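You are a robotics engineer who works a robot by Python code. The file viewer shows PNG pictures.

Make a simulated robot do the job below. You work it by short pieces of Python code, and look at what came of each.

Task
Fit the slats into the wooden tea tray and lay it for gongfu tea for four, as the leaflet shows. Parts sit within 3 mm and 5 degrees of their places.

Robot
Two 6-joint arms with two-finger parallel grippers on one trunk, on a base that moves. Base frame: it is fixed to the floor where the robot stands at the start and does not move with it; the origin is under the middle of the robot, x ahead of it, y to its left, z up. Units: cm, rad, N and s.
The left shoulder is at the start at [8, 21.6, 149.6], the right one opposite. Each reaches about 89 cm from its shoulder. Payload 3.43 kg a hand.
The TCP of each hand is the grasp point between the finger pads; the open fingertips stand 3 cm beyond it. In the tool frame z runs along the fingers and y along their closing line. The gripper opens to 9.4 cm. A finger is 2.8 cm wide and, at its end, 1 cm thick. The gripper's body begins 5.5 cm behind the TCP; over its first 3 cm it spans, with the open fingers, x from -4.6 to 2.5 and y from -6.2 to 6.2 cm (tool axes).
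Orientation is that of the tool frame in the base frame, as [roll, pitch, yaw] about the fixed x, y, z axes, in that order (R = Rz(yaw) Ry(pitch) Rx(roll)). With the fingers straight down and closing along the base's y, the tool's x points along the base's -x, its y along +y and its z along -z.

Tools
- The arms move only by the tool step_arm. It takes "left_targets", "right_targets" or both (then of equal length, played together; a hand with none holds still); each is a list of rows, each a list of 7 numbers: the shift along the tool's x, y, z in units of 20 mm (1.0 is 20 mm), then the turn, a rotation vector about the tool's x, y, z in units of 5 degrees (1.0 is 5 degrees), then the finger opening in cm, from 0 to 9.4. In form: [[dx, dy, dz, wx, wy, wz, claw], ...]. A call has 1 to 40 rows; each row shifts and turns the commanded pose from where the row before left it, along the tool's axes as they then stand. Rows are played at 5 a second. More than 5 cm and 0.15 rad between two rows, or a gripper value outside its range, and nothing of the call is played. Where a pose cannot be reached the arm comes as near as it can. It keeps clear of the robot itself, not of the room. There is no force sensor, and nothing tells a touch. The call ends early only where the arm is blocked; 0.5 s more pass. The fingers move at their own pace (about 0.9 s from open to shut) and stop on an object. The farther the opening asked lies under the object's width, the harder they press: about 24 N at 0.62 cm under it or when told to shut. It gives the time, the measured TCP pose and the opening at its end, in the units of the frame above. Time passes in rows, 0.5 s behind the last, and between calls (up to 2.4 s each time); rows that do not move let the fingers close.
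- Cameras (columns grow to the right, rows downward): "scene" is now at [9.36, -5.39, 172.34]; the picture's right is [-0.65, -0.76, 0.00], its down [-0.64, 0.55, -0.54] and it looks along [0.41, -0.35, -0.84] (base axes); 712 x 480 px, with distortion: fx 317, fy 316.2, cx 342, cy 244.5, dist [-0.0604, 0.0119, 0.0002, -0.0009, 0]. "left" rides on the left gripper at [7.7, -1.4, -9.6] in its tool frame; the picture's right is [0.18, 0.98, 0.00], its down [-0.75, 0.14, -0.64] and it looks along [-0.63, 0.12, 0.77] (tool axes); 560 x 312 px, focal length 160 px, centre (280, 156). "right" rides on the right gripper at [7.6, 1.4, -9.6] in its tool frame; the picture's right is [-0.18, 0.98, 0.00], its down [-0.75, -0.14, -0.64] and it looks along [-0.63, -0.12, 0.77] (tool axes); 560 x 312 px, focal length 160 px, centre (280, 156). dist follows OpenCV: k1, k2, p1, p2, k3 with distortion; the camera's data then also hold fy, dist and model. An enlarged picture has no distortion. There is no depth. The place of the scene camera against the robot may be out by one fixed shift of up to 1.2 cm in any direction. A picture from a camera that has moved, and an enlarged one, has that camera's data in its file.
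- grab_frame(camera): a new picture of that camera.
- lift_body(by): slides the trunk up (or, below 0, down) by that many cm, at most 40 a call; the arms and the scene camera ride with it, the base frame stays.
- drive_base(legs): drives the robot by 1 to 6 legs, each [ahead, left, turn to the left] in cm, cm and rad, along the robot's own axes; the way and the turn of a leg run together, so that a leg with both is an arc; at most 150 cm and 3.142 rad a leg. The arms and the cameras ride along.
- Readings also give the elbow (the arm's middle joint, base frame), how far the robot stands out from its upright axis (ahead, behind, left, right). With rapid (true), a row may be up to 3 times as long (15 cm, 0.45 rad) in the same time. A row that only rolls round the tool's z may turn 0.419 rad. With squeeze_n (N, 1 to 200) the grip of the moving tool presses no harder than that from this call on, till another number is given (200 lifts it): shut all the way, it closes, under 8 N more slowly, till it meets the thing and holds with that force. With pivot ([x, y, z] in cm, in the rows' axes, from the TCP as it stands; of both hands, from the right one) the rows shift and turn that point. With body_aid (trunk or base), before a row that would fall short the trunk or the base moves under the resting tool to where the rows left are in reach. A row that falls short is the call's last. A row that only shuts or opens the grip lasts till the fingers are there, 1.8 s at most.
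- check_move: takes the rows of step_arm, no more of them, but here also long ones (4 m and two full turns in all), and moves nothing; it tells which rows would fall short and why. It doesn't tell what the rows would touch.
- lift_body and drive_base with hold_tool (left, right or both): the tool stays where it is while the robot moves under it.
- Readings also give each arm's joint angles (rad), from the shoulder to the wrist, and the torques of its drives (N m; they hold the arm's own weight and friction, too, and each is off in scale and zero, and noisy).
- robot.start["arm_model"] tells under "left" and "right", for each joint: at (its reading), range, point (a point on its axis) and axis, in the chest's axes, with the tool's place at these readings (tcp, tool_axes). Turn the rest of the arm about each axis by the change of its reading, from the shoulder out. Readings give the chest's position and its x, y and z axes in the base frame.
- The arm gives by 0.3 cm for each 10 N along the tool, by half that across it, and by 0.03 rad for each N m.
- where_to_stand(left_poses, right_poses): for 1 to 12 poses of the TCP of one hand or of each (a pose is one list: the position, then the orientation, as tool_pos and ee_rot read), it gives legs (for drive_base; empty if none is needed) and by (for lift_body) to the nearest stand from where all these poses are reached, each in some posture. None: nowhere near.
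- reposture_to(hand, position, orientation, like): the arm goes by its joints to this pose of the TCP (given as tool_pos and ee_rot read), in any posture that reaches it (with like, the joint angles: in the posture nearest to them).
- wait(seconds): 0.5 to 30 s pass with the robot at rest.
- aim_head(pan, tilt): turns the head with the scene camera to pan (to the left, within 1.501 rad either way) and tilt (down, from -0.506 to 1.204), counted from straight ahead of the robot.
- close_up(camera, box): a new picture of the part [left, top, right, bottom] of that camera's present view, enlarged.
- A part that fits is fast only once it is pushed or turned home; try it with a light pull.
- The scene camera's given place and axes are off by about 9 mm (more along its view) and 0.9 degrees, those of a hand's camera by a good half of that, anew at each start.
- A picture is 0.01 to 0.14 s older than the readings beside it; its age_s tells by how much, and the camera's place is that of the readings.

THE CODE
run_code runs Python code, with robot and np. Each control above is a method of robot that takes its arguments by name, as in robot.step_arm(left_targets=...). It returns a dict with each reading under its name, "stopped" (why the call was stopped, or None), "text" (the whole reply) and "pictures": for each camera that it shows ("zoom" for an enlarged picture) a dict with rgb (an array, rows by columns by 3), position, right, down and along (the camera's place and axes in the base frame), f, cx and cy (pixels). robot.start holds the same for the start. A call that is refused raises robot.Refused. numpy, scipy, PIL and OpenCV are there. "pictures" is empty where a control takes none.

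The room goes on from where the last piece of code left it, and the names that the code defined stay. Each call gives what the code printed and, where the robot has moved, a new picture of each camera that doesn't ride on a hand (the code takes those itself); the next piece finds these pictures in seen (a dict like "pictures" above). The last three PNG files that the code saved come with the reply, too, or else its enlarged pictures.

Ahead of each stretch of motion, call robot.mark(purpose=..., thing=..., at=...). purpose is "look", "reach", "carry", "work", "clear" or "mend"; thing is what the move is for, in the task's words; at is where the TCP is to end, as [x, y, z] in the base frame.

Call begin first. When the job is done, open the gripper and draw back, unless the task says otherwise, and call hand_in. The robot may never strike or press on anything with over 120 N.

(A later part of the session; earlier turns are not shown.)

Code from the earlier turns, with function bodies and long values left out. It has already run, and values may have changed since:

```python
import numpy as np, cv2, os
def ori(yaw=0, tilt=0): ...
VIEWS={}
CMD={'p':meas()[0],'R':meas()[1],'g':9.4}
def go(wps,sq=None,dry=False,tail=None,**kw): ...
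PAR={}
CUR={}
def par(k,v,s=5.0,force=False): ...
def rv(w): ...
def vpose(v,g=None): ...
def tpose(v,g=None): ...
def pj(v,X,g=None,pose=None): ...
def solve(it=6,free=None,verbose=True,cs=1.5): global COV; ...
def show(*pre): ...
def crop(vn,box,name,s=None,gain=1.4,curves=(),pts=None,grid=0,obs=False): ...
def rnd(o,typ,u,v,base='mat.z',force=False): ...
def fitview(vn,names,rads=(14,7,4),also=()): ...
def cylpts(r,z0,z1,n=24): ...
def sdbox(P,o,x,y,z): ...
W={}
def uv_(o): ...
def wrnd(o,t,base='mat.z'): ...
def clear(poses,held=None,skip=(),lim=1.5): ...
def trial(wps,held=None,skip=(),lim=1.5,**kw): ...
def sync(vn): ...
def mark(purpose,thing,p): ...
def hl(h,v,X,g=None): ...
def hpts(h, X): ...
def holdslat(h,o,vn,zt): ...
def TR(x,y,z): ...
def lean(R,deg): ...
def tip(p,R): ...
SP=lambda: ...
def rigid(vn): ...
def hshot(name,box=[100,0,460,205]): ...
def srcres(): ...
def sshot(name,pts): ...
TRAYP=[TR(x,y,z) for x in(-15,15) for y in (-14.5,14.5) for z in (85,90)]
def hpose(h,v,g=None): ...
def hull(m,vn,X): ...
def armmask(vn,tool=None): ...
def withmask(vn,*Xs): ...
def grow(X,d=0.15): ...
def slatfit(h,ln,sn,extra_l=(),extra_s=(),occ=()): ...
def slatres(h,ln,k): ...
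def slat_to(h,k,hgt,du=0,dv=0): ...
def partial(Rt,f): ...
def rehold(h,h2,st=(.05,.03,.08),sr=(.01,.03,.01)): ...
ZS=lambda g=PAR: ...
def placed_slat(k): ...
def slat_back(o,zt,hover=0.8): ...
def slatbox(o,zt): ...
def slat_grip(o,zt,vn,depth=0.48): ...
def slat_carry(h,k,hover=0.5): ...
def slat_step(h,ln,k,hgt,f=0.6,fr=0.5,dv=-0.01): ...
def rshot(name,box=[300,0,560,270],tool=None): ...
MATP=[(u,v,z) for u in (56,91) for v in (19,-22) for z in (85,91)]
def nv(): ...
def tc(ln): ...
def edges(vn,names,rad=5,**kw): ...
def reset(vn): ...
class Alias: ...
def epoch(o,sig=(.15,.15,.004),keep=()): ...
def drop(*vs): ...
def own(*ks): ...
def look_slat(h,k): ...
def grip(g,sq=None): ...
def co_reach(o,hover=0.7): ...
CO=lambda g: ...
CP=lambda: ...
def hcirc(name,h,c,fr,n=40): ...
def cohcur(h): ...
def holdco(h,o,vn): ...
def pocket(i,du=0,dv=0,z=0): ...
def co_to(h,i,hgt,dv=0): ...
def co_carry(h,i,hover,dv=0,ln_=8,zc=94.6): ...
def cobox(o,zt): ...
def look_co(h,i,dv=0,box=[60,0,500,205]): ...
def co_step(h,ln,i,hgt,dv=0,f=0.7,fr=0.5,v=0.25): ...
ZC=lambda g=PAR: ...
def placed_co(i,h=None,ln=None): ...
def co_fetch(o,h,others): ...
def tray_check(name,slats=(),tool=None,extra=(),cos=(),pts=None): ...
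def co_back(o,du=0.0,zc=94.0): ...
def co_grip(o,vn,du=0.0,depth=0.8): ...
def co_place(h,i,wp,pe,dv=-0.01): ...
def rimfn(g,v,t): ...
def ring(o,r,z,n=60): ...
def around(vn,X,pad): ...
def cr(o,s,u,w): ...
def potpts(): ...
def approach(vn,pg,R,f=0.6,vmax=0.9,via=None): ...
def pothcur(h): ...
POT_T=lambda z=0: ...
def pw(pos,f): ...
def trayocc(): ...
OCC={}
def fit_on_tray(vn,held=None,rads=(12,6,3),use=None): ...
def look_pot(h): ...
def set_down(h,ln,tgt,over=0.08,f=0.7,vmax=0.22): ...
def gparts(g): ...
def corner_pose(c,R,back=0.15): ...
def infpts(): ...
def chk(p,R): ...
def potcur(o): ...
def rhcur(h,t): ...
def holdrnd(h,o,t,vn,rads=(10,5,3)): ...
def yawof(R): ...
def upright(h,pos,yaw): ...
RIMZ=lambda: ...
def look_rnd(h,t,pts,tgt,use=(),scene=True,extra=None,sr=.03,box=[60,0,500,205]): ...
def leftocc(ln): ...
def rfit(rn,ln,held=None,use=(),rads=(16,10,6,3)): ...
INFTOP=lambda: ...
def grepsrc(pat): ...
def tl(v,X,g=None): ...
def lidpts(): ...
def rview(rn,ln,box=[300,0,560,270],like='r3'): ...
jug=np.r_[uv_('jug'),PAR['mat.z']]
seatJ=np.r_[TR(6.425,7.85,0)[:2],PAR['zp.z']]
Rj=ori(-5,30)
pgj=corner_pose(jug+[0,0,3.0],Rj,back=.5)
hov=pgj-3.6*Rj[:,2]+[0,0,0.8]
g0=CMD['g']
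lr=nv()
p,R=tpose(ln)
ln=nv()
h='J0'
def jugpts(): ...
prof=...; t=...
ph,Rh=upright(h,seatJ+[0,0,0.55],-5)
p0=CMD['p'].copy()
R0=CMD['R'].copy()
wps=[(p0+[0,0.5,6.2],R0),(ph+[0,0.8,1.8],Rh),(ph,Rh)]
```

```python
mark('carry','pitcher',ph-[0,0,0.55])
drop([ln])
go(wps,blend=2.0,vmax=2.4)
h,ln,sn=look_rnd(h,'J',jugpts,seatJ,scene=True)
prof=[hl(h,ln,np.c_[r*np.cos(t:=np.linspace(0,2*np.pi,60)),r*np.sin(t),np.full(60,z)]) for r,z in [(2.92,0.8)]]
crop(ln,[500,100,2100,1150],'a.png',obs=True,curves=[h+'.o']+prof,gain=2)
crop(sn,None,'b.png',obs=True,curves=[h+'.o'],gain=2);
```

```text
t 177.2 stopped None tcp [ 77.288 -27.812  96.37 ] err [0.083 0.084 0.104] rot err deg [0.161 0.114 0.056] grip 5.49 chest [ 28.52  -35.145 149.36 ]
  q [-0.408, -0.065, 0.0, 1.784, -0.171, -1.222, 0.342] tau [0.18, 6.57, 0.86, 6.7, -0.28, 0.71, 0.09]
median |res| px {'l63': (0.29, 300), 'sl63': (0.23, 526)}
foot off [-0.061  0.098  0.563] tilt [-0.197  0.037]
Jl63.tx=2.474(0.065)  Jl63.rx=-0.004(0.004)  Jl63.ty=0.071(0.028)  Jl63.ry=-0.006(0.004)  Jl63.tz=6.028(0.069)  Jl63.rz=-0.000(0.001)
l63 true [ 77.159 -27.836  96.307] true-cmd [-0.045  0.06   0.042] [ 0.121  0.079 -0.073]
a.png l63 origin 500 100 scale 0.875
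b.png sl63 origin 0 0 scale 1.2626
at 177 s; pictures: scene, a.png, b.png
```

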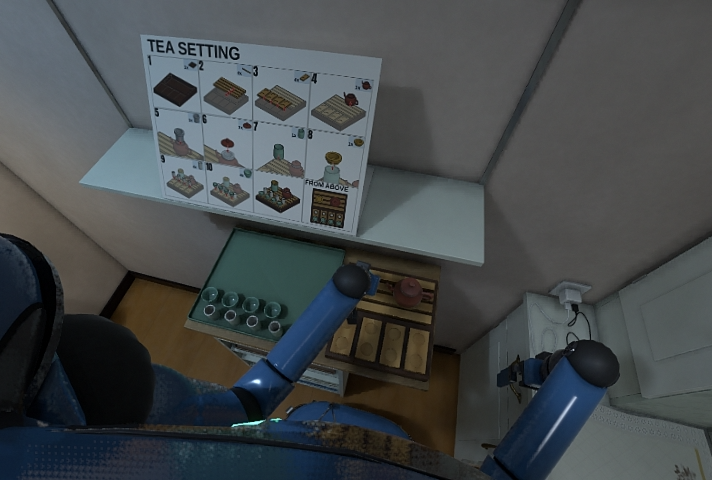

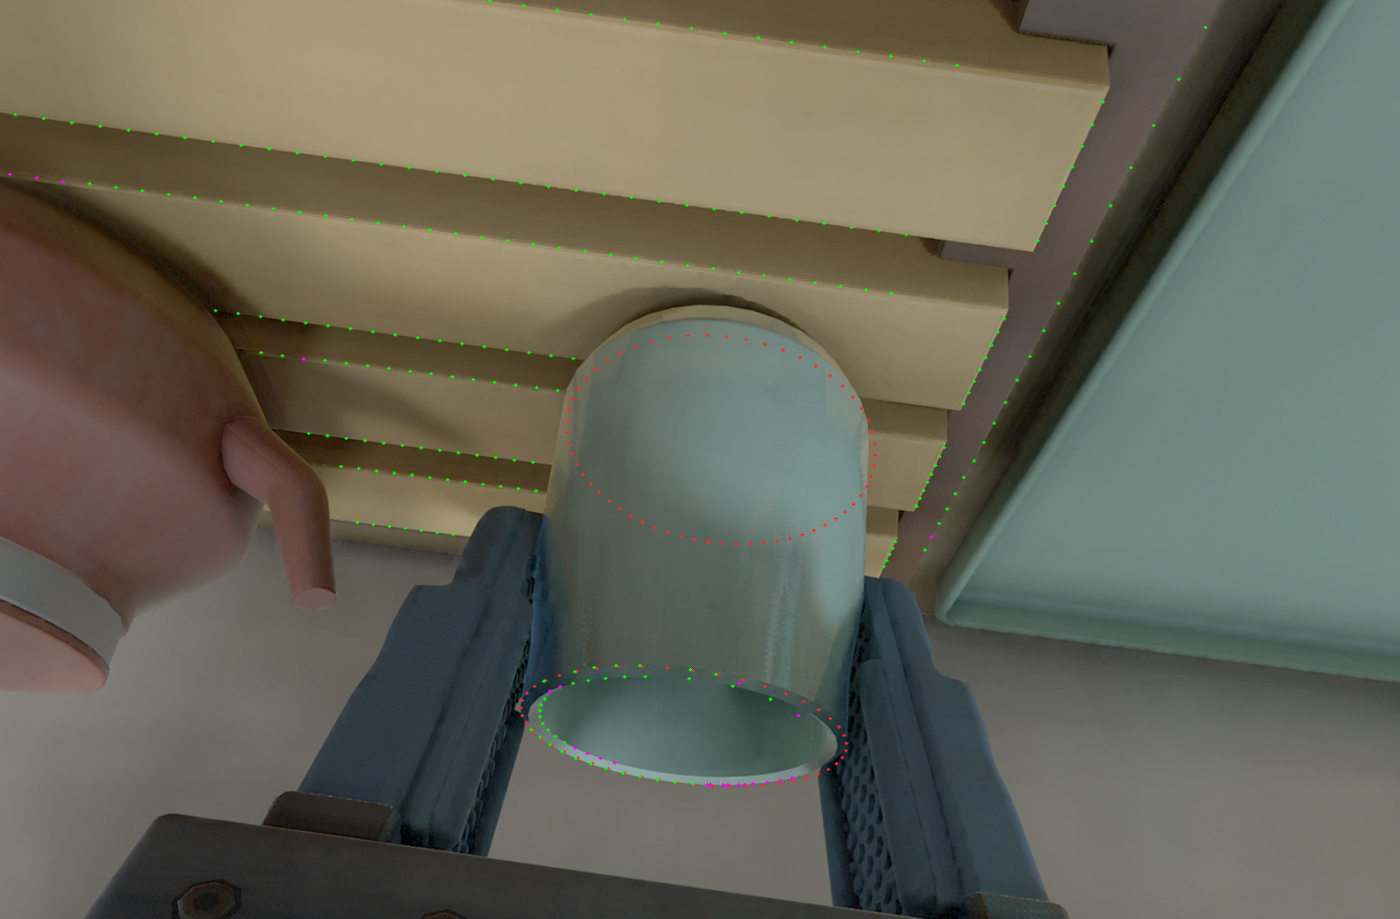

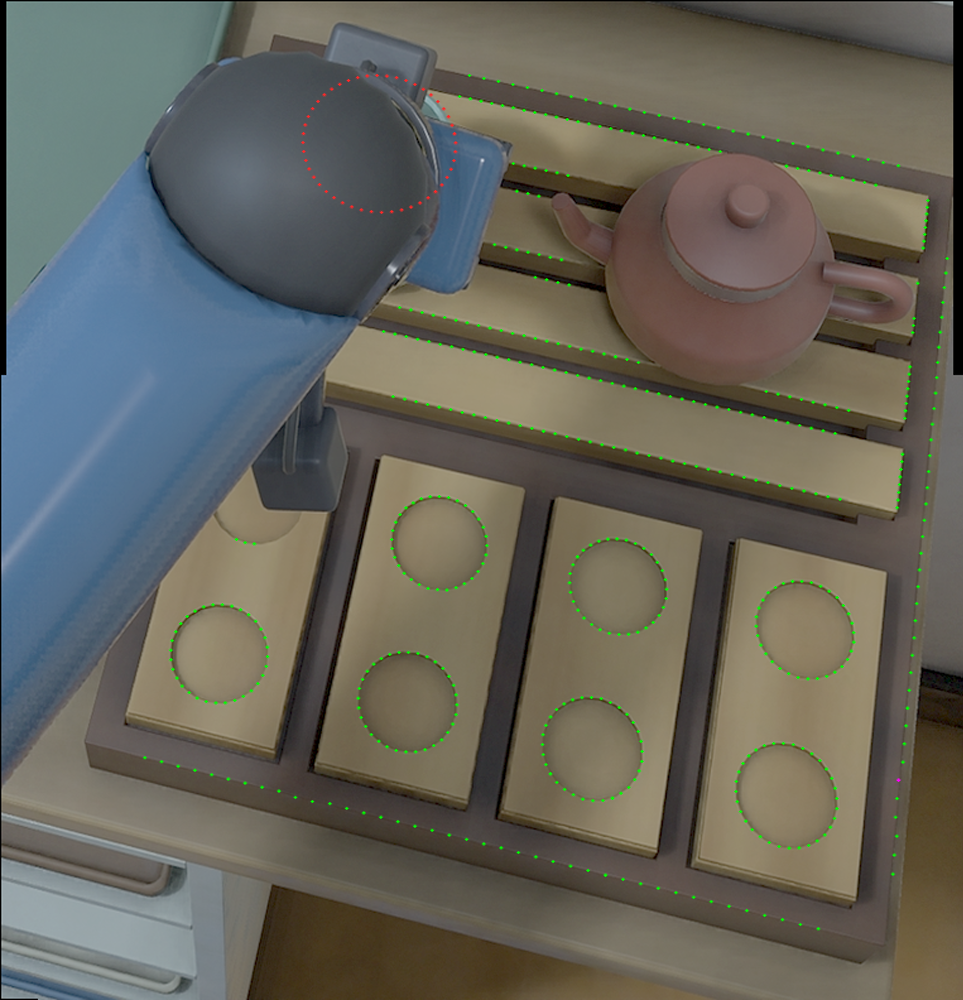

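```python
rview('r6',ln)
X=hl(h,ln,grow(jugpts(),.15))
rfit('r6',ln,held=X,use=['lid2.o'],rads=(10,6,3))
uv=pj(VIEWS['r6'],(seatJ+[0,0,4])[None])[0];print(uv)
bx=[uv[0]-260,uv[1]-230,uv[0]+260,uv[1]+230]
prof=[hl(h,ln,np.c_[r*np.cos(t:=np.linspace(0,2*np.pi,60)),r*np.sin(t),np.full(60,z)]) for r,z in [(2.6,-0.09),(2.9,0.4)]]
crop('r6',bx,'a.png',curves=[h+'.o',h+'.i','lid2.o']+prof,gain=2);
crop(ln,[1080,400,1560,1050],'b.png',curves=[h+'.o',h+'.i']+prof,gain=2);
```

```text
median |res| px {'r6': (0.3, 307)}
[1593.264 1042.314]
a.png r6 origin 1333 812 scale 2.1739
b.png l63 origin 1080 400 scale 1.5385
at 177 s; pictures: a.png, b.png
```

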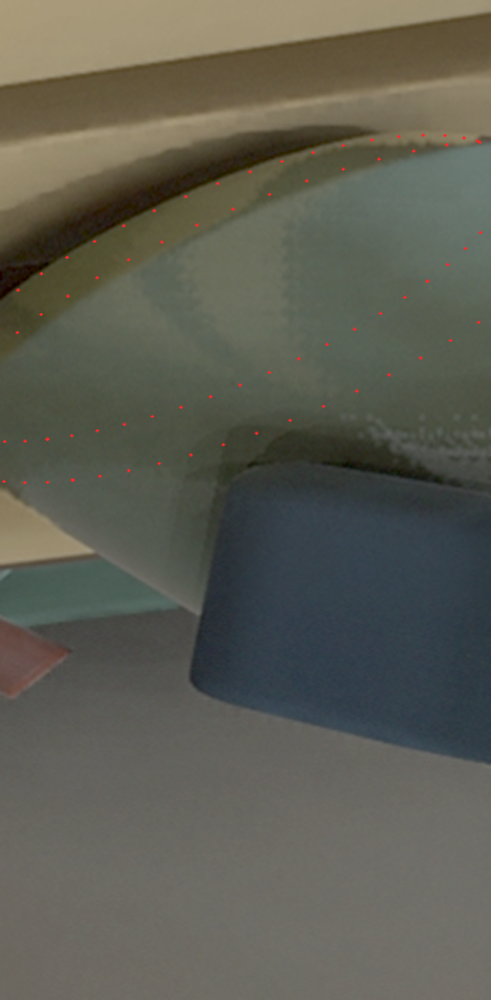

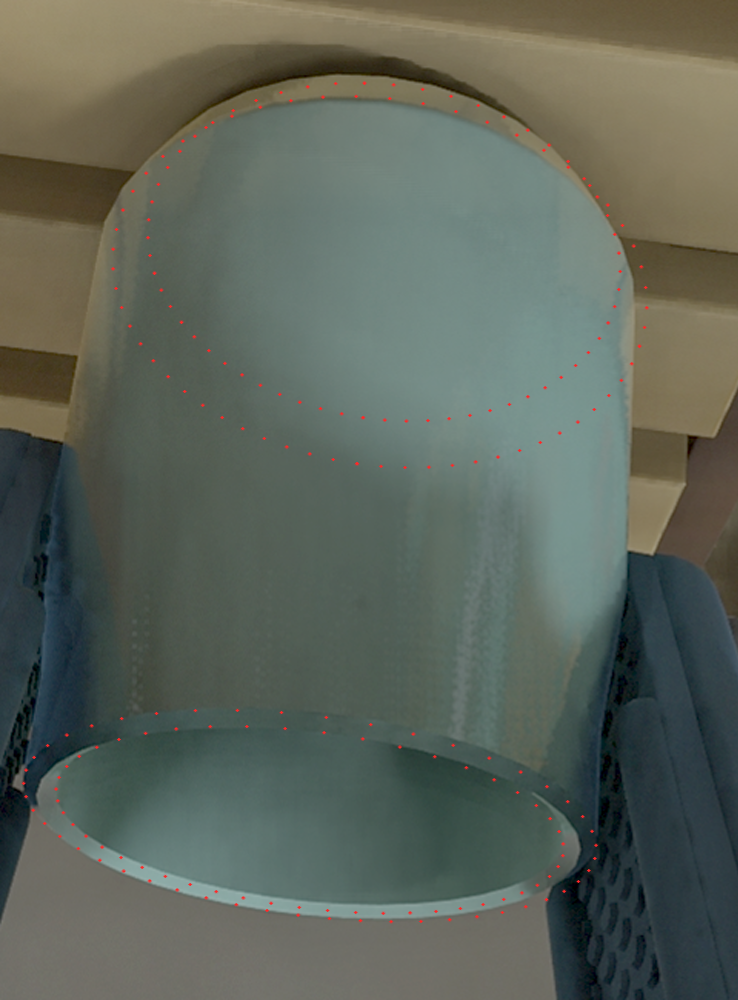

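```python
def _side(pose,g,v,r,z,t,side):
    p,R=pose;c=R.T@(vpose(v,g)[0]-p);ph=np.arctan2(c[1],c[0]);a=ph+side*np.arccos(np.clip(r/np.hypot(c[0],c[1]),-1,1))
    t=np.asarray(t);return p+np.stack([r*np.cos(a)+0*t,r*np.sin(a)+0*t,z[0]+(z[1]-z[0])*t],1)@R.T
def _arc(pose,g,v,r,z,t,span):
    p,R=pose;c=R.T@(vpose(v,g)[0]-p);a=np.arctan2(c[1],c[0])+(np.asarray(t)*2-1)*span
    return p+np.stack([r*np.cos(a),r*np.sin(a),z+0*a],1)@R.T
def sil(name,pose,r,z,n=14):
    for nm,sd in (('L',1),('R',-1)): CUR[name+nm]=dict(fn=lambda g,v,t,sd=sd:_side(pose(g,v),g,v,g[r],z,t,sd),n=n)
def arc(name,pose,r,z,span=1.0,n=20):
    CUR[name]=dict(fn=lambda g,v,t:_arc(pose(g,v),g,v,g[r],g[z] if isinstance(z,str) else z,t,span),n=n)
HP=lambda h:(lambda g,v:hpose(h,v,g))
OP=lambda o,base:(lambda g,v:(np.array([g[o+'.u'],g[o+'.v'],g[base]]),np.eye(3)))
par('J.rb',2.92,.1,True);par('J.rf',2.68,.15,True);par('J.hc',0.4,.15,True)
def jugcur(nm,pose): sil(nm+'.s',pose,'J.rb',(0.6,3.0));arc(nm+'.f',pose,'J.rf',-0.09,0.8);arc(nm+'.c',pose,'J.rb','J.hc',1.0)
jugcur('jug',OP('jug','mat.z'))
for vn in ('l60','l61','l54'):
    pass
for rad in (10,6,3):
    for vn in ('l60','l61'): edges(vn,['jug.','b4.','str.'],rad,thr=0.008)
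    solve(3,free=own('l60','l61','J.rb','J.rf','J.hc','J.ro','J.ri','J.h','jug'),verbose=rad==3,cs=max(1.5,rad/3))
show('J.');show('jug.')
crop('l61',[1050,400,1550,1050],'a.png',obs=True,curves=['jug.sL','jug.sR','jug.f','jug.c'],gain=2);
drop(*['l60','l61'])
jugcur(h,HP(h))
for rad in (10,6,3):
    edges(ln,h+'.',rad,thr=0.008);edges('r6',[h+'.f',h+'.c',h+'.s'],rad,thr=0.008,mask=withmask('r6',*leftocc(ln)));solve(3,free=own(h,ln),verbose=rad==3,cs=max(1.5,rad/3))
p,R=hpose(h,ln);print('foot off',p-seatJ,'tilt',np.degrees(R[:2,2]));show(h+'.');tc(ln)
crop(ln,[1080,400,1560,1050],'b.png',obs=True,curves=[h+'.o',h+'.i',h+'.f',h+'.c'],gain=2);
crop('r6',bx,'c.png',obs=True,curves=[h+'.f',h+'.c'],gain=2);
```

```text
median |res| px {'s0': (0.22, 96), 's1': (0.11, 96), 'l48': (0.77, 47), 'l54': (0.75, 95), 'l55': (0.29, 79), 'l56': (0.34, 75), 'l62': (0.76, 72), 'l63': (0.88, 53), 'l60': (0.3, 270), 'l61': (0.44, 267)}
J.ro=2.699(0.003)  J.ri=2.387(0.003)  J.h=6.531(0.002)  J.rb=2.901(0.006)  J.rf=2.597(0.010)  J.hc=0.444(0.016)
jug.u=69.356(0.005)  jug.v=-16.538(0.004)
a.png l61 origin 1050 400 scale 1.5385
median |res| px {'l63': (0.32, 384), 'r6': (0.51, 47)}
foot off [-0.125 -0.042  0.546] tilt [0.101 1.178]
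Jl63.tx=2.525(0.009)  Jl63.rx=-0.024(0.002)  Jl63.ty=-0.071(0.008)  Jl63.ry=-0.001(0.002)  Jl63.tz=6.029(0.012)  Jl63.rz=-0.000(0.001)
l63 true [ 77.154 -27.84   96.318] true-cmd [-0.051  0.055  0.052] [ 0.138  0.106 -0.061]
b.png l63 origin 1080 400 scale 1.5385
c.png r6 origin 1333 812 scale 2.1739
at 177 s; pictures: a.png, b.png, c.png
```

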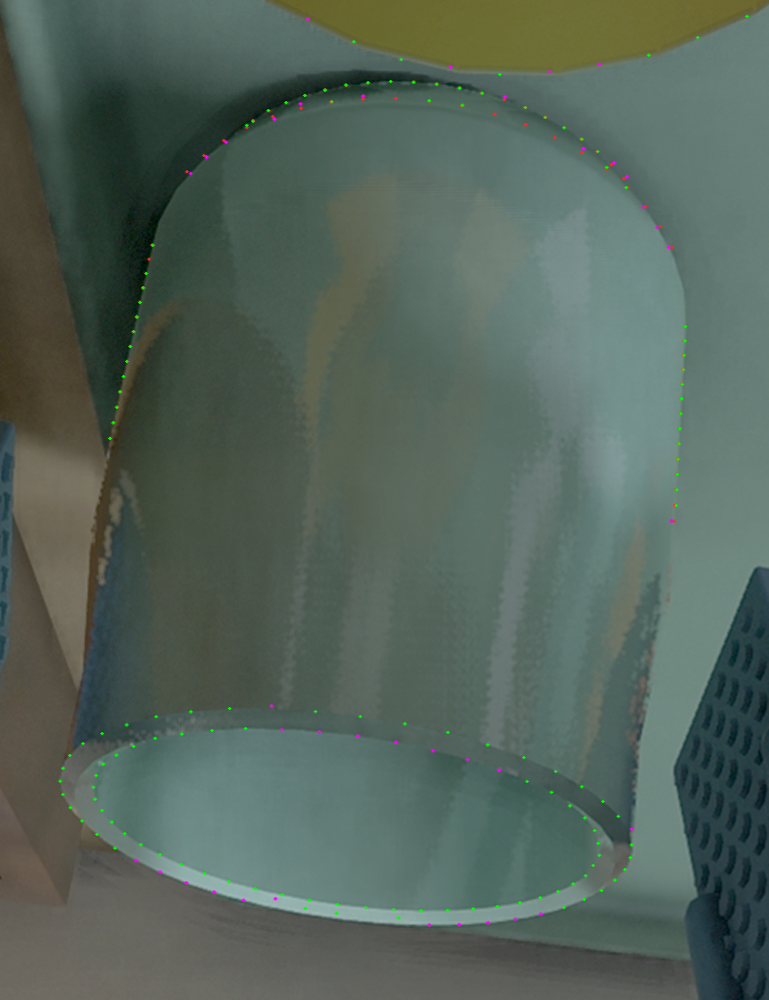

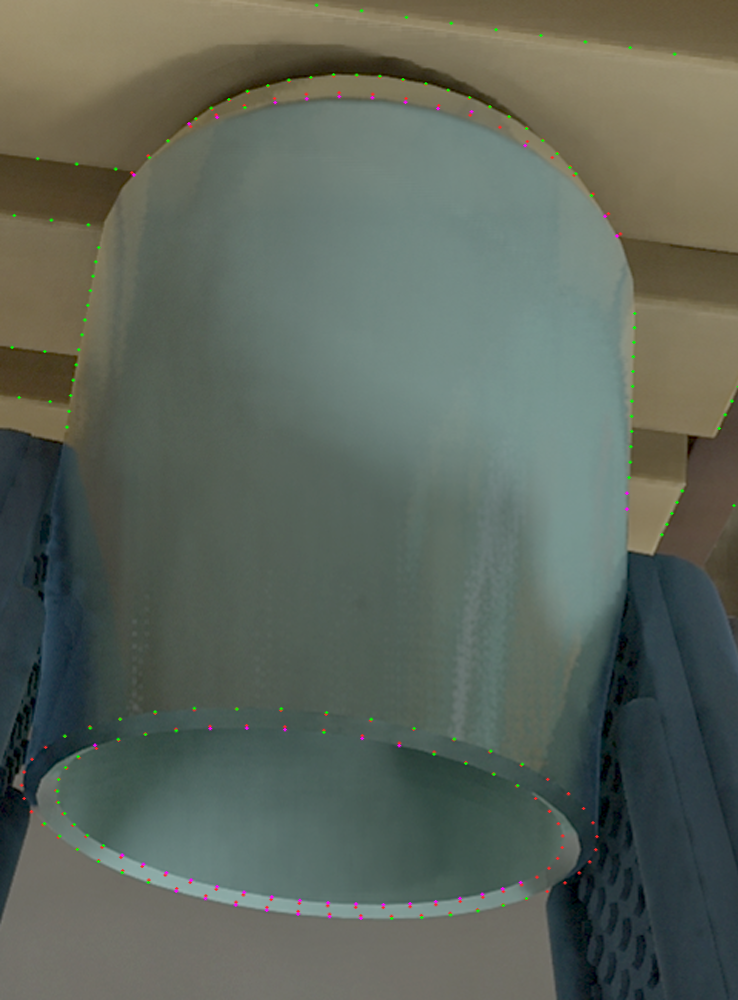

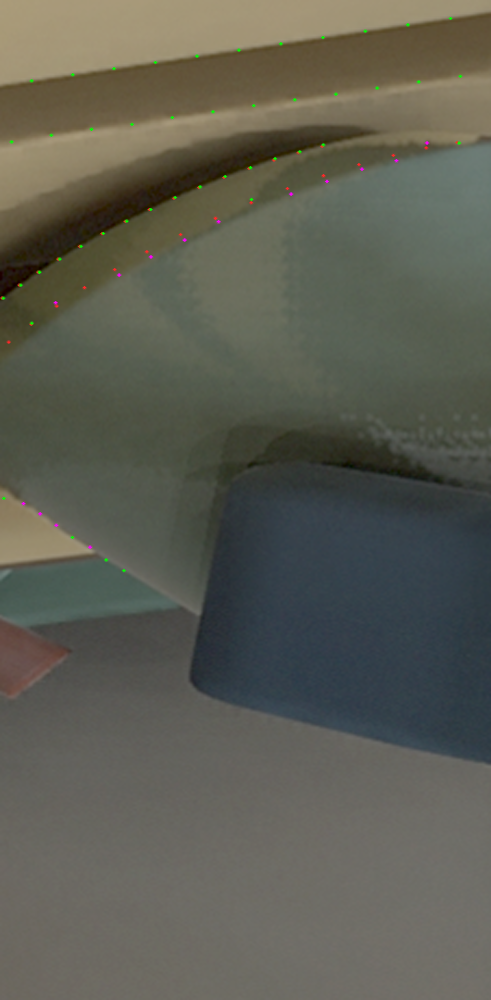

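```python
def set_up(h,ln,tgt,over=0.05,f=0.8,vmax=0.25):
    """like set_down, but also rights the held thing on the way"""
    p,R=hpose(h,ln);sync(ln);ax=np.cross(R[:,2],[0,0,1.]);Rc=rv(ax*0.9)
    d=np.array(tgt)-p;print('move',d,'turn',np.degrees(ax))
    pt=p+Rc@(CMD['p']-p)+[f*d[0],f*d[1],0];Rt=Rc@CMD['R']
    go([(pt+[0,0,min(0,d[2]*0.4)],Rt),(pt+[0,0,d[2]-over],Rt)],vmax=vmax,blend=0.1)
set_up(h,ln,seatJ,over=0.03)
drop(ln,sn,'r6')
h,ln,sn=look_rnd(h,'J',jugpts,seatJ,scene=False,extra=lambda h2:jugcur(h2,HP(h2)))
crop(ln,[1000,300,1650,1050],'a.png',obs=True,gain=2);
```

```text
move [ 0.125  0.042 -0.546] turn [ 1.178 -0.101  0.   ]
t 178.0 stopped None tcp [ 77.366 -27.865  95.82 ] err [0.123 0.062 0.077] rot err deg [-0.23   0.194  0.232] grip 5.49 chest [ 28.501 -35.154 149.37 ]
  q [-0.419, -0.056, 0.0, 1.761, -0.188, -1.22, 0.351] tau [-0.82, 6.16, 0.53, 5.1, -0.24, 0.55, 0.06]
median |res| px {'l64': (0.41, 378)}
foot off [ 0.032 -0.08   0.043] tilt [0.246 0.395]
Jl64.tx=2.510(0.009)  Jl64.rx=-0.025(0.002)  Jl64.ty=-0.077(0.008)  Jl64.ry=-0.000(0.002)  Jl64.tz=6.066(0.014)  Jl64.rz=-0.000(0.001)
l64 true [ 77.29  -27.96   95.842] true-cmd [ 0.047 -0.033  0.1  ] [-0.258  0.179  0.001]
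a.png l64 origin 1000 300 scale 1.3333
at 178 s; pictures: scene, a.png
```

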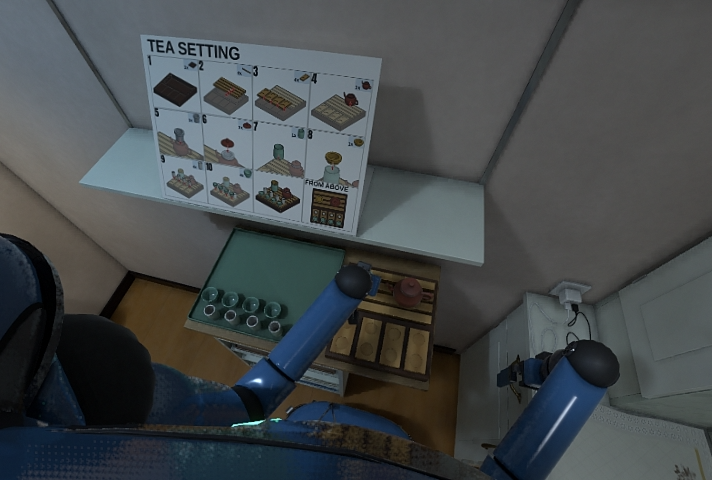

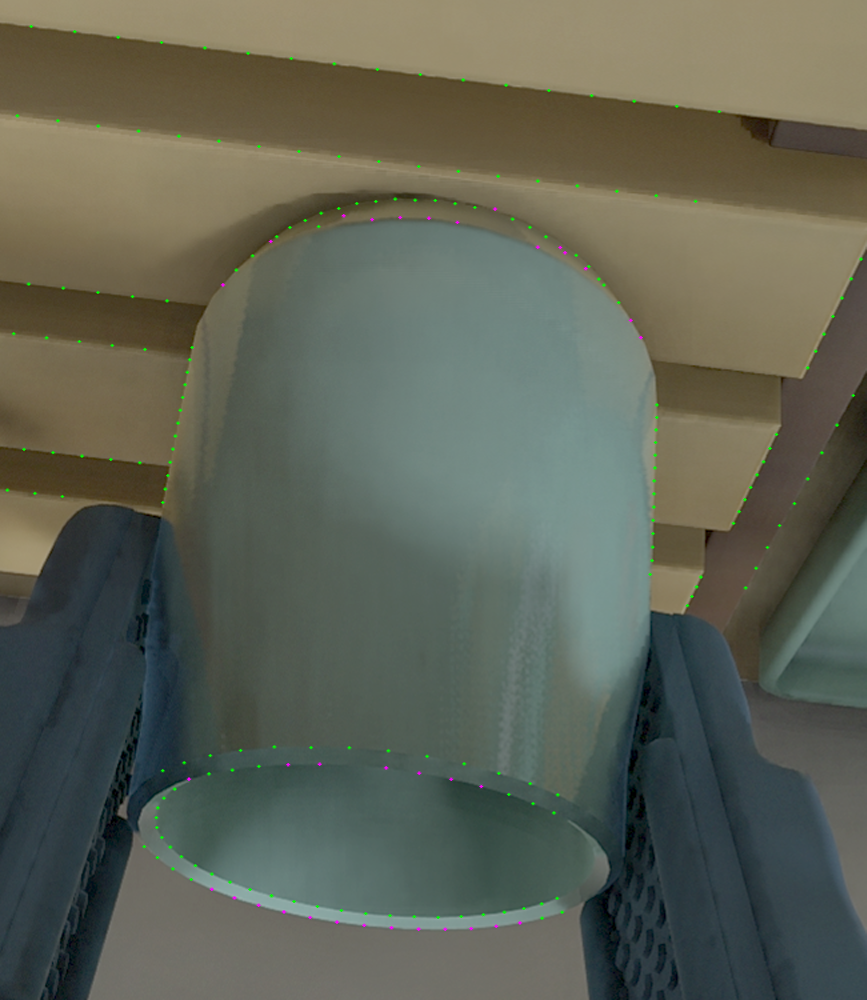

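```python
pJ=hpose(h,ln)[0]
rnd('jug2','J',pJ[0],pJ[1],base='zp.z',force=True);jugcur('jug2',OP('jug2','zp.z'));wrnd('jug2','J','zp.z')
OCC['jug']=lambda:grow(jugpts(),.15)+np.r_[uv_('jug2'),PAR['zp.z']]
sync(ln)
st=np.r_[uv_('str'),PAR['mat.z']];print(st)
for tilt in (30,33):
  for yaw in (0,-20,-35,-45,-55,-65):
    R=ori(yaw,tilt);pg=corner_pose(st+[0,0,1.2],R,back=.15);print('pick',yaw,tilt,pg.round(2),chk(pg,R)[:60],'|',chk(pg+[0,0,6],R)[:60]);clear([(pg,R,7.0)],None,('str',),2.0)
for tilt in (30,33):
  for yaw in (0,-10):
    R=ori(yaw,tilt);pg=corner_pose(np.r_[uv_('jug2'),95.92],R,back=.15);print('place',yaw,tilt,pg.round(2),chk(pg,R));clear([(pg,R,6.8),(pg+[0,0,2.5],R,6.8)],None,('jug2',),3.5)
```

```text
[ 61.738 -16.516  85.248]
pick 0 30 [ 61.2  -16.52  89.92] every row is in reach | every row is in reach
1 rows; ik err 0.0 q5 min -0.89 q6 0.25 0.25 q4 0.13 | {'fingers-mat': (1.2, 0), 'fingers-tray': (1.15, 0), 'fingers-a4': (1.79, 0), 'fingers-rimR': (0.05, 0)}
pick -20 30 [ 61.23 -16.33  89.92] every row is in reach | every row is in reach
1 rows; ik err 0.0 q5 min -0.93 q6 -0.5 -0.5 q4 0.25 | {'fingers-mat': (1.2, 0), 'fingers-tray': (1.1, 0), 'fingers-a4': (1.37, 0), 'fingers-rimR': (0.05, 0)}
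pick -35 30 [ 61.3  -16.21  89.92] every row is in reach | every row is in reach
1 rows; ik err 0.0 q5 min -1.09 q6 -0.94 -0.94 q4 0.42 | {'fingers-mat': (1.2, 0), 'fingers-tray': (1.15, 0), 'fingers-a4': (1.93, 0), 'fingers-rimR': (0.05, 0)}
pick -45 30 [ 61.36 -16.14  89.92] every row is in reach | every row is in reach
1 rows; ik err 0.0 q5 min -1.21 q6 -1.17 -1.17 q4 0.48 | {'fingers-mat': (1.2, 0), 'fingers-tray': (1.37, 0), 'fingers-rimR': (0.31, 0)}
pick -55 30 [ 61.43 -16.08  89.92] every row is in reach | every row is in reach
1 rows; ik err 0.0 q5 min -1.32 q6 -1.36 -1.36 q4 0.51 | {'fingers-mat': (1.2, 0), 'fingers-tray': (1.73, 0), 'fingers-rimR': (0.64, 0)}
pick -65 30 [ 61.51 -16.03  89.92] every row is in reach | every row is in reach
1 rows; ik err 0.0 q5 min -1.43 q6 -1.52 -1.52 q4 0.53 | {'fingers-mat': (1.2, 0), 'fingers-rimR': (0.99, 0)}
pick 0 33 [ 61.02 -16.52  89.89] every row is in reach | every row is in reach
1 rows; ik err 0.0 q5 min -0.81 q6 0.29 0.29 q4 0.16 | {'fingers-mat': (1.2, 0), 'fingers-tray': (1.15, 0), 'fingers-a4': (1.79, 0), 'fingers-rimR': (0.05, 0)}
pick -20 33 [ 61.06 -16.27  89.89] every row is in reach | every row is in reach
1 rows; ik err 0.0 q5 min -0.87 q6 -0.57 -0.57 q4 0.3 | {'fingers-mat': (1.2, 0), 'fingers-tray': (1.13, 0), 'fingers-a4': (1.22, 0), 'fingers-rimR': (0.05, 0)}
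pick -35 33 [ 61.15 -16.1   89.89] every row is in reach | every row is in reach
1 rows; ik err 0.0 q5 min -1.06 q6 -1.03 -1.03 q4 0.49 | {'fingers-mat': (1.2, 0), 'fingers-tray': (1.19, 0), 'fingers-a4': (1.65, 0), 'fingers-rimR': (0.05, 0)}
pick -45 33 [ 61.23 -16.01  89.89] every row is in reach | every row is in reach
1 rows; ik err 0.0 q5 min -1.19 q6 -1.25 -1.25 q4 0.55 | {'fingers-mat': (1.2, 0), 'fingers-tray': (1.42, 0), 'fingers-rimR': (0.33, 0)}
pick -55 33 [ 61.33 -15.93  89.89] every row is in reach | every row is in reach
1 rows; ik err 0.0 q5 min -1.32 q6 -1.43 -1.43 q4 0.57 | {'fingers-mat': (1.2, 0), 'fingers-tray': (1.8, 0), 'fingers-rimR': (0.69, 0)}
pick -65 33 [ 61.43 -15.86  89.89] every row is in reach | every row is in reach
1 rows; ik err 0.0 q5 min -1.44 q6 -1.58 -1.58 q4 0.58 | {'fingers-mat': (1.2, 0), 'fingers-rimR': (1.06, 0)}
place 0 30 [ 77.59 -28.01  99.39] every row is in reach
2 rows; ik err 0.0 q5 min -1.41 q6 0.42 0.44 q4 0.22 | {'body-shelf': (2.0, 1), 'wrist-shelf': (2.02, 1), 'forearm-shelf': (1.82, 1), 'fingers-pot2': (2.18, 0), 'body-leaflet': (2.94, 1), 'wrist-leaflet': (2.64, 1), 'forearm-leaflet': (2.45, 1)}
place -10 30 [ 77.6  -27.92  99.39] every row is in reach
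2 rows; ik err 0.0 q5 min -1.38 q6 0.2 0.21 q4 0.11 | {'body-shelf': (1.86, 1), 'wrist-shelf': (1.81, 1), 'forearm-shelf': (1.61, 1), 'fingers-pot2': (2.4, 0), 'body-leaflet': (2.79, 1), 'wrist-leaflet': (2.45, 1), 'forearm-leaflet': (2.25, 1)}
place 0 33 [ 77.41 -28.01  99.37] every row is in reach
2 rows; ik err 0.0 q5 min -1.35 q6 0.44 0.46 q4 0.25 | {'fingers-pot2': (2.18, 0), 'body-shelf': (3.11, 1), 'wrist-shelf': (3.19, 1), 'forearm-shelf': (3.0, 1)}
place -10 33 [ 77.42 -27.88  99.37] every row is in reach
2 rows; ik err 0.0 q5 min -1.31 q6 0.21 0.22 q4 0.12 | {'fingers-pot2': (2.42, 0), 'body-shelf': (2.95, 1), 'wrist-shelf': (2.97, 1), 'forearm-shelf': (2.77, 1), 'forearm-leaflet': (3.47, 1)}
at 178 s; pictures: scene
```

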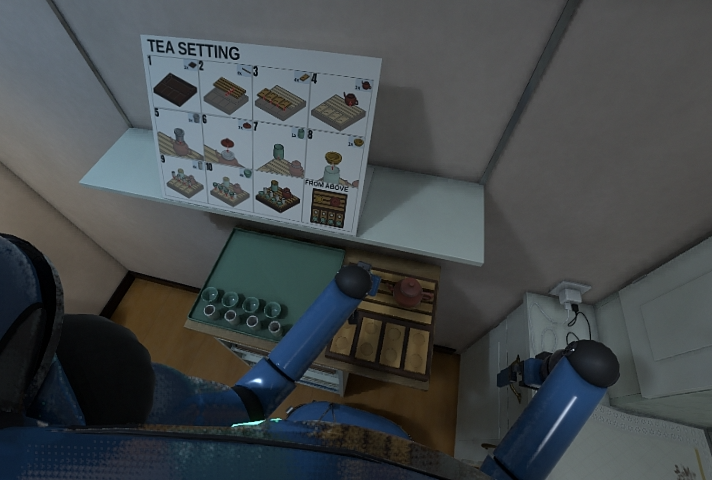

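```python
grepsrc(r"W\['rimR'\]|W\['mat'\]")
print(MATP,TRAYP,[ (k,round(PAR[k],2)) for k in PAR if k.startswith(('rim','mat','inf.','pot.'))])
v0='sm1'
G=[np.c_[np.full(60,u),np.linspace(-22,20,60),np.full(60,86.4)] for u in (55,56,57,58)]+[np.c_[np.linspace(55,70,30),np.full(30,v),np.full(30,86.4)] for v in (-19.45,-20.45)]
crop(v0,None,'a.png',curves=G+['str.o','a4.o'],gain=1.8);
uv=pj(VIEWS[v0],st[None])[0];crop(v0,[uv[0]-200,uv[1]-130,uv[0]+150,uv[1]+140],'b.png',curves=G+['str.o','a4.o'],gain=1.8);
```

```text
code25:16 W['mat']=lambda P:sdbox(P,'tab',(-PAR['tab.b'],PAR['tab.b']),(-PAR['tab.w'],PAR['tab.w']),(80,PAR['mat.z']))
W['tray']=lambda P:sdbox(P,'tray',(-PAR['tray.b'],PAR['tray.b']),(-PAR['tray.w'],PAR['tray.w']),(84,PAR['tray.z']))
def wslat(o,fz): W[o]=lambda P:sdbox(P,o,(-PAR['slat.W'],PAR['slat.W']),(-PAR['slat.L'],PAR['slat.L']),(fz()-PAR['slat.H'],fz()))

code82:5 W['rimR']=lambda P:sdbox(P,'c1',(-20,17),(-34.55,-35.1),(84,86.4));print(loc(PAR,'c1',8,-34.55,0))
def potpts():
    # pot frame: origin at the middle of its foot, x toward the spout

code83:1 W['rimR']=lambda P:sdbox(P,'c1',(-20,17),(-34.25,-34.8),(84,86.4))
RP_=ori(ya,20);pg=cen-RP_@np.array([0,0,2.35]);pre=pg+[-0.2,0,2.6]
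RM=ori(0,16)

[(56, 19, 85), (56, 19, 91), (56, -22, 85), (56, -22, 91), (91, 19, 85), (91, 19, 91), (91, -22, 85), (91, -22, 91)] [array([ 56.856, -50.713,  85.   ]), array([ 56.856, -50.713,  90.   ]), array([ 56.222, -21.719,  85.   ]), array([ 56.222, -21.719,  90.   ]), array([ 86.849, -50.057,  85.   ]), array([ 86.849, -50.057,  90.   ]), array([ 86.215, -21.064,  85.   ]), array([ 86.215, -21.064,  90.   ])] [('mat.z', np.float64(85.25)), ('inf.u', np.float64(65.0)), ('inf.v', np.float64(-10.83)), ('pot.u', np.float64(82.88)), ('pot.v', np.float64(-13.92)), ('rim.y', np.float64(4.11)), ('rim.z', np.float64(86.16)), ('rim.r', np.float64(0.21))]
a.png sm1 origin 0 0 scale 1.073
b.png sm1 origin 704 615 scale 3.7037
at 178 s; pictures: a.png, b.png
```

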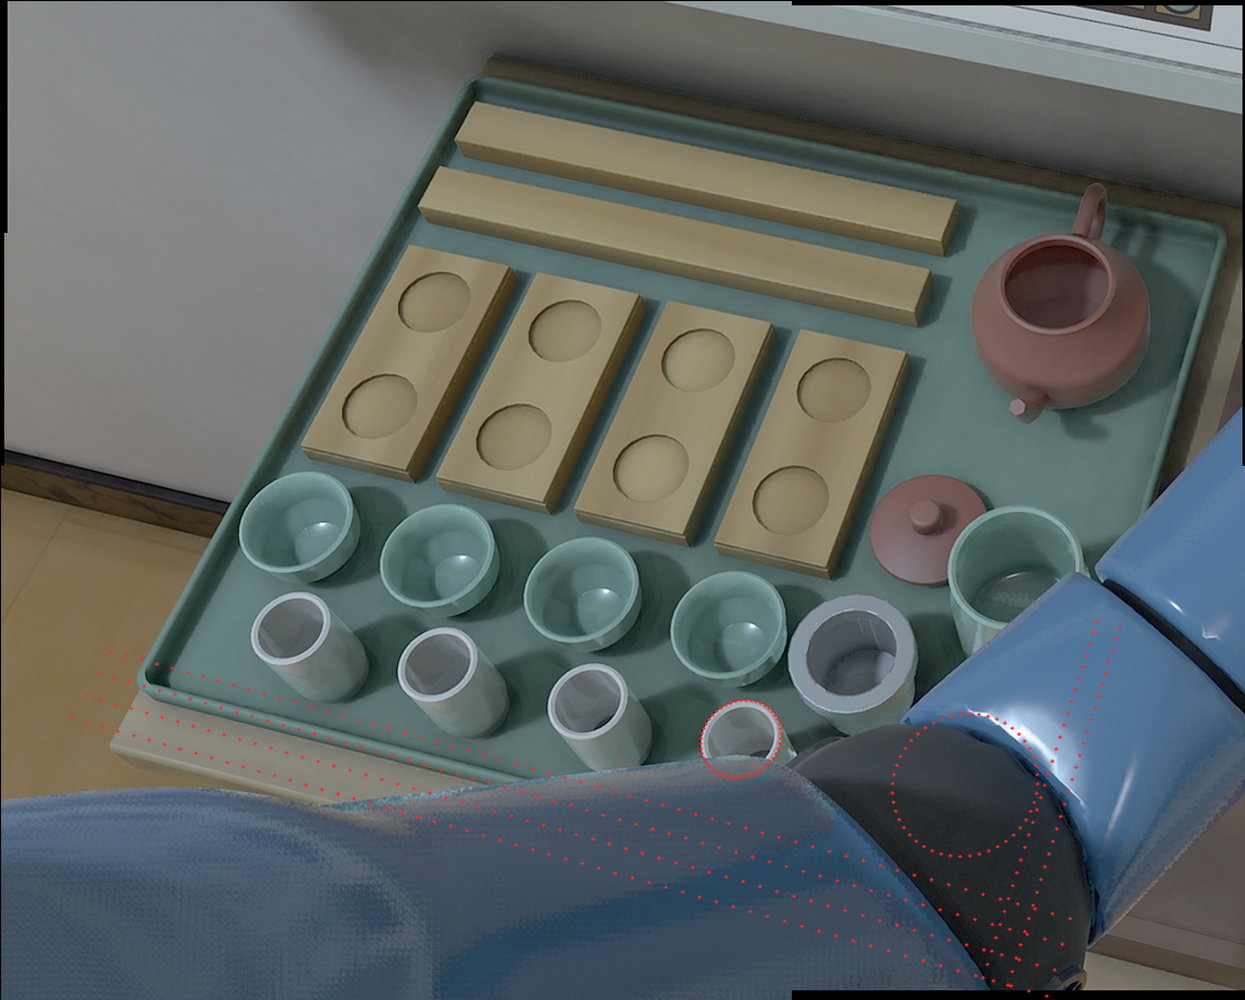

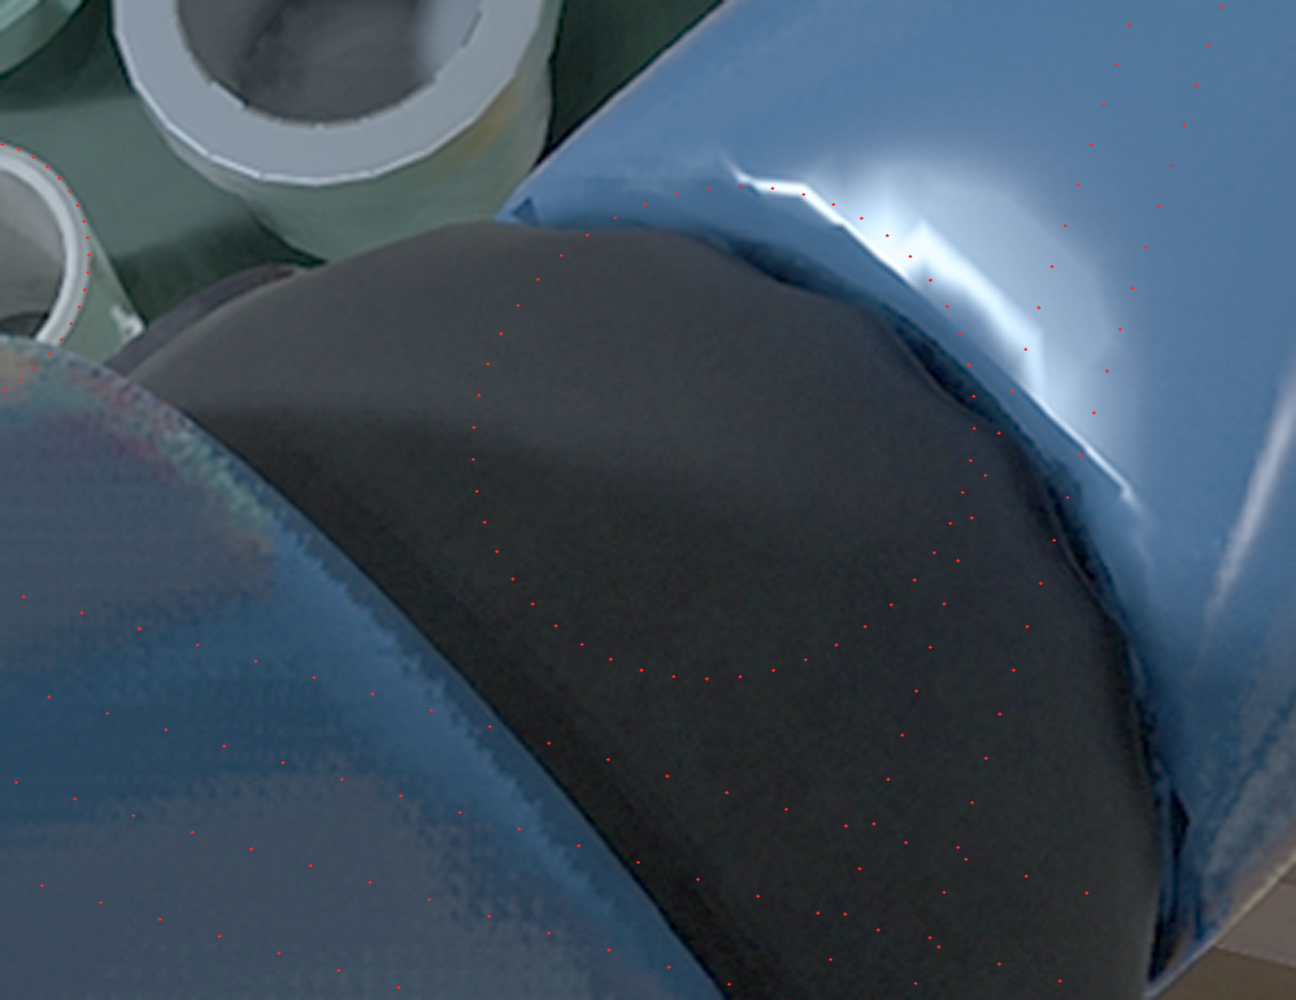

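```python
W['rimN']=lambda P:sdbox(P,'c1',(-20.5,-19.8),(-34.8,4.5),(84,86.4)) if False else np.hypot(np.maximum(np.abs(P[:,0]-57.3)-.3,0),np.maximum(P[:,2]-86.4,0))+np.maximum(np.abs(P[:,1])-20,0)
Rs=ori(-55,33);pgs=corner_pose(st+[0,0,1.3],Rs,back=.15)
p0=CMD['p'].copy();R0=CMD['R'].copy()
hov=pgs+[0,0,1.6]-0.3*Rs[:,2]
wps=[(p0+[-4.2,0.35,5.0],R0,7.0),(np.array([65,-19,99.5]),ori(-35,33),7.0),(hov+[0,0,3.0],Rs,6.9),(hov,Rs,6.9)]
g0=CMD['g'];CMD['g']=7.0;trial(wps,blend=3,lim=2.5);CMD['g']=g0
clear([(pgs,Rs,6.9)],None,('str',),2.0)
```

```text
17 rows; ik err 0.0 q5 min -1.44 q6 -1.4 0.36 q4 0.57 | {'fingers-pot2': (1.57, 0), 'fingers-jug2': (0.53, 0), 'fingers-str': (1.26, 16), 'fingers-rimR': (2.34, 16), 'fingers-rimN': (2.02, 16)}
every row is in reach
1 rows; ik err 0.0 q5 min -1.33 q6 -1.43 -1.43 q4 0.57 | {'fingers-mat': (1.3, 0), 'fingers-tray': (1.82, 0), 'fingers-rimR': (0.78, 0), 'fingers-rimN': (0.43, 0)}
at 178 s; pictures: scene
```

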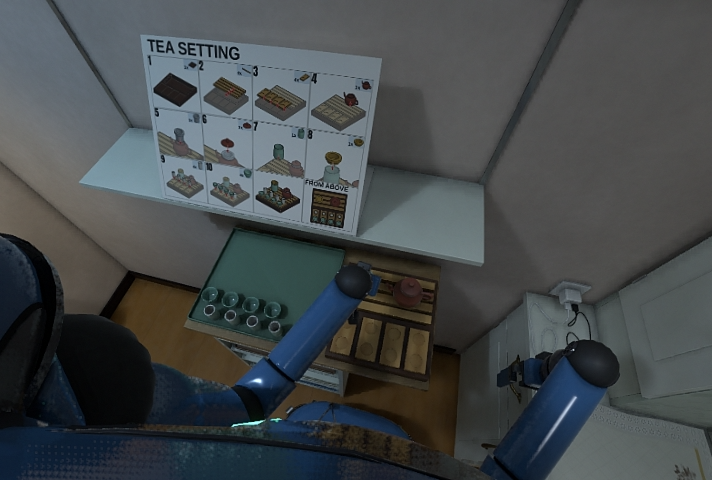

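```python
mark('clear','pitcher',wps[0][0]);grip(7.0)
drop(ln);lr=nv();hshot(lr,[60,0,500,205])
fit_on_tray(lr)
for rad in (8,4,2): edges(lr,'jug2.',rad,thr=0.008);solve(3,free=own('jug2',lr),verbose=rad==2,cs=max(1.5,rad/3))
print('jug off',uv_('jug2')-seatJ[:2]);tc(lr);crop(lr,[700,200,1900,1100],'b.png',obs=True,gain=2);drop(lr)
mark('reach','strainer',pgs)
go(wps,blend=3)
ln=nv();hshot(ln,[60,0,500,205])
fitview(ln,['str.','K1.r','K2.r','a4.','jug2.o'],rads=(16,8,4));tc(ln)
crop(ln,None,'a.png',obs=True,curves=['str.o','str.i']);
```

```text
t 178.8 stopped None tcp [ 77.397 -28.081  95.79 ] err [ 0.107 -0.121 -0.052] rot err deg [ 0.111 -0.166  0.115] grip 6.99 chest [ 28.52  -35.145 149.36 ]
  q [-0.419, -0.056, 0.0, 1.758, -0.19, -1.215, 0.353] tau [-0.28, 6.45, 1.06, 7.34, -0.25, 0.54, -0.04]
median |res| px {'l65': (0.35, 384)}
jug off [ 0.036 -0.087]
l65 true [ 77.304 -27.969  95.69 ] true-cmd [ 0.014 -0.009 -0.152] [ 0.072 -0.106  0.005]
b.png l65 origin 700 200 scale 1.1111
t 182.7 stopped None tcp [ 61.331 -15.674  91.77 ] err [ 0.099  0.119 -0.076] rot err deg [ 0.423 -0.208  0.401] grip 6.99 chest [ 28.506 -35.14  149.36 ]
  q [0.36, -0.433, 0.0, 1.929, 0.562, -1.363, -1.395] tau [-0.8, 1.29, 0.79, 6.24, 0.43, 0.16, 0.1]
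median |res| px {'l66': (0.79, 239)}
l66 true [ 61.313 -15.67   91.649] true-cmd [ 0.081  0.123 -0.197] [ 0.403 -0.237  0.265]
a.png l66 origin 0 0 scale 0.5305
at 183 s; pictures: scene, b.png, a.png
```

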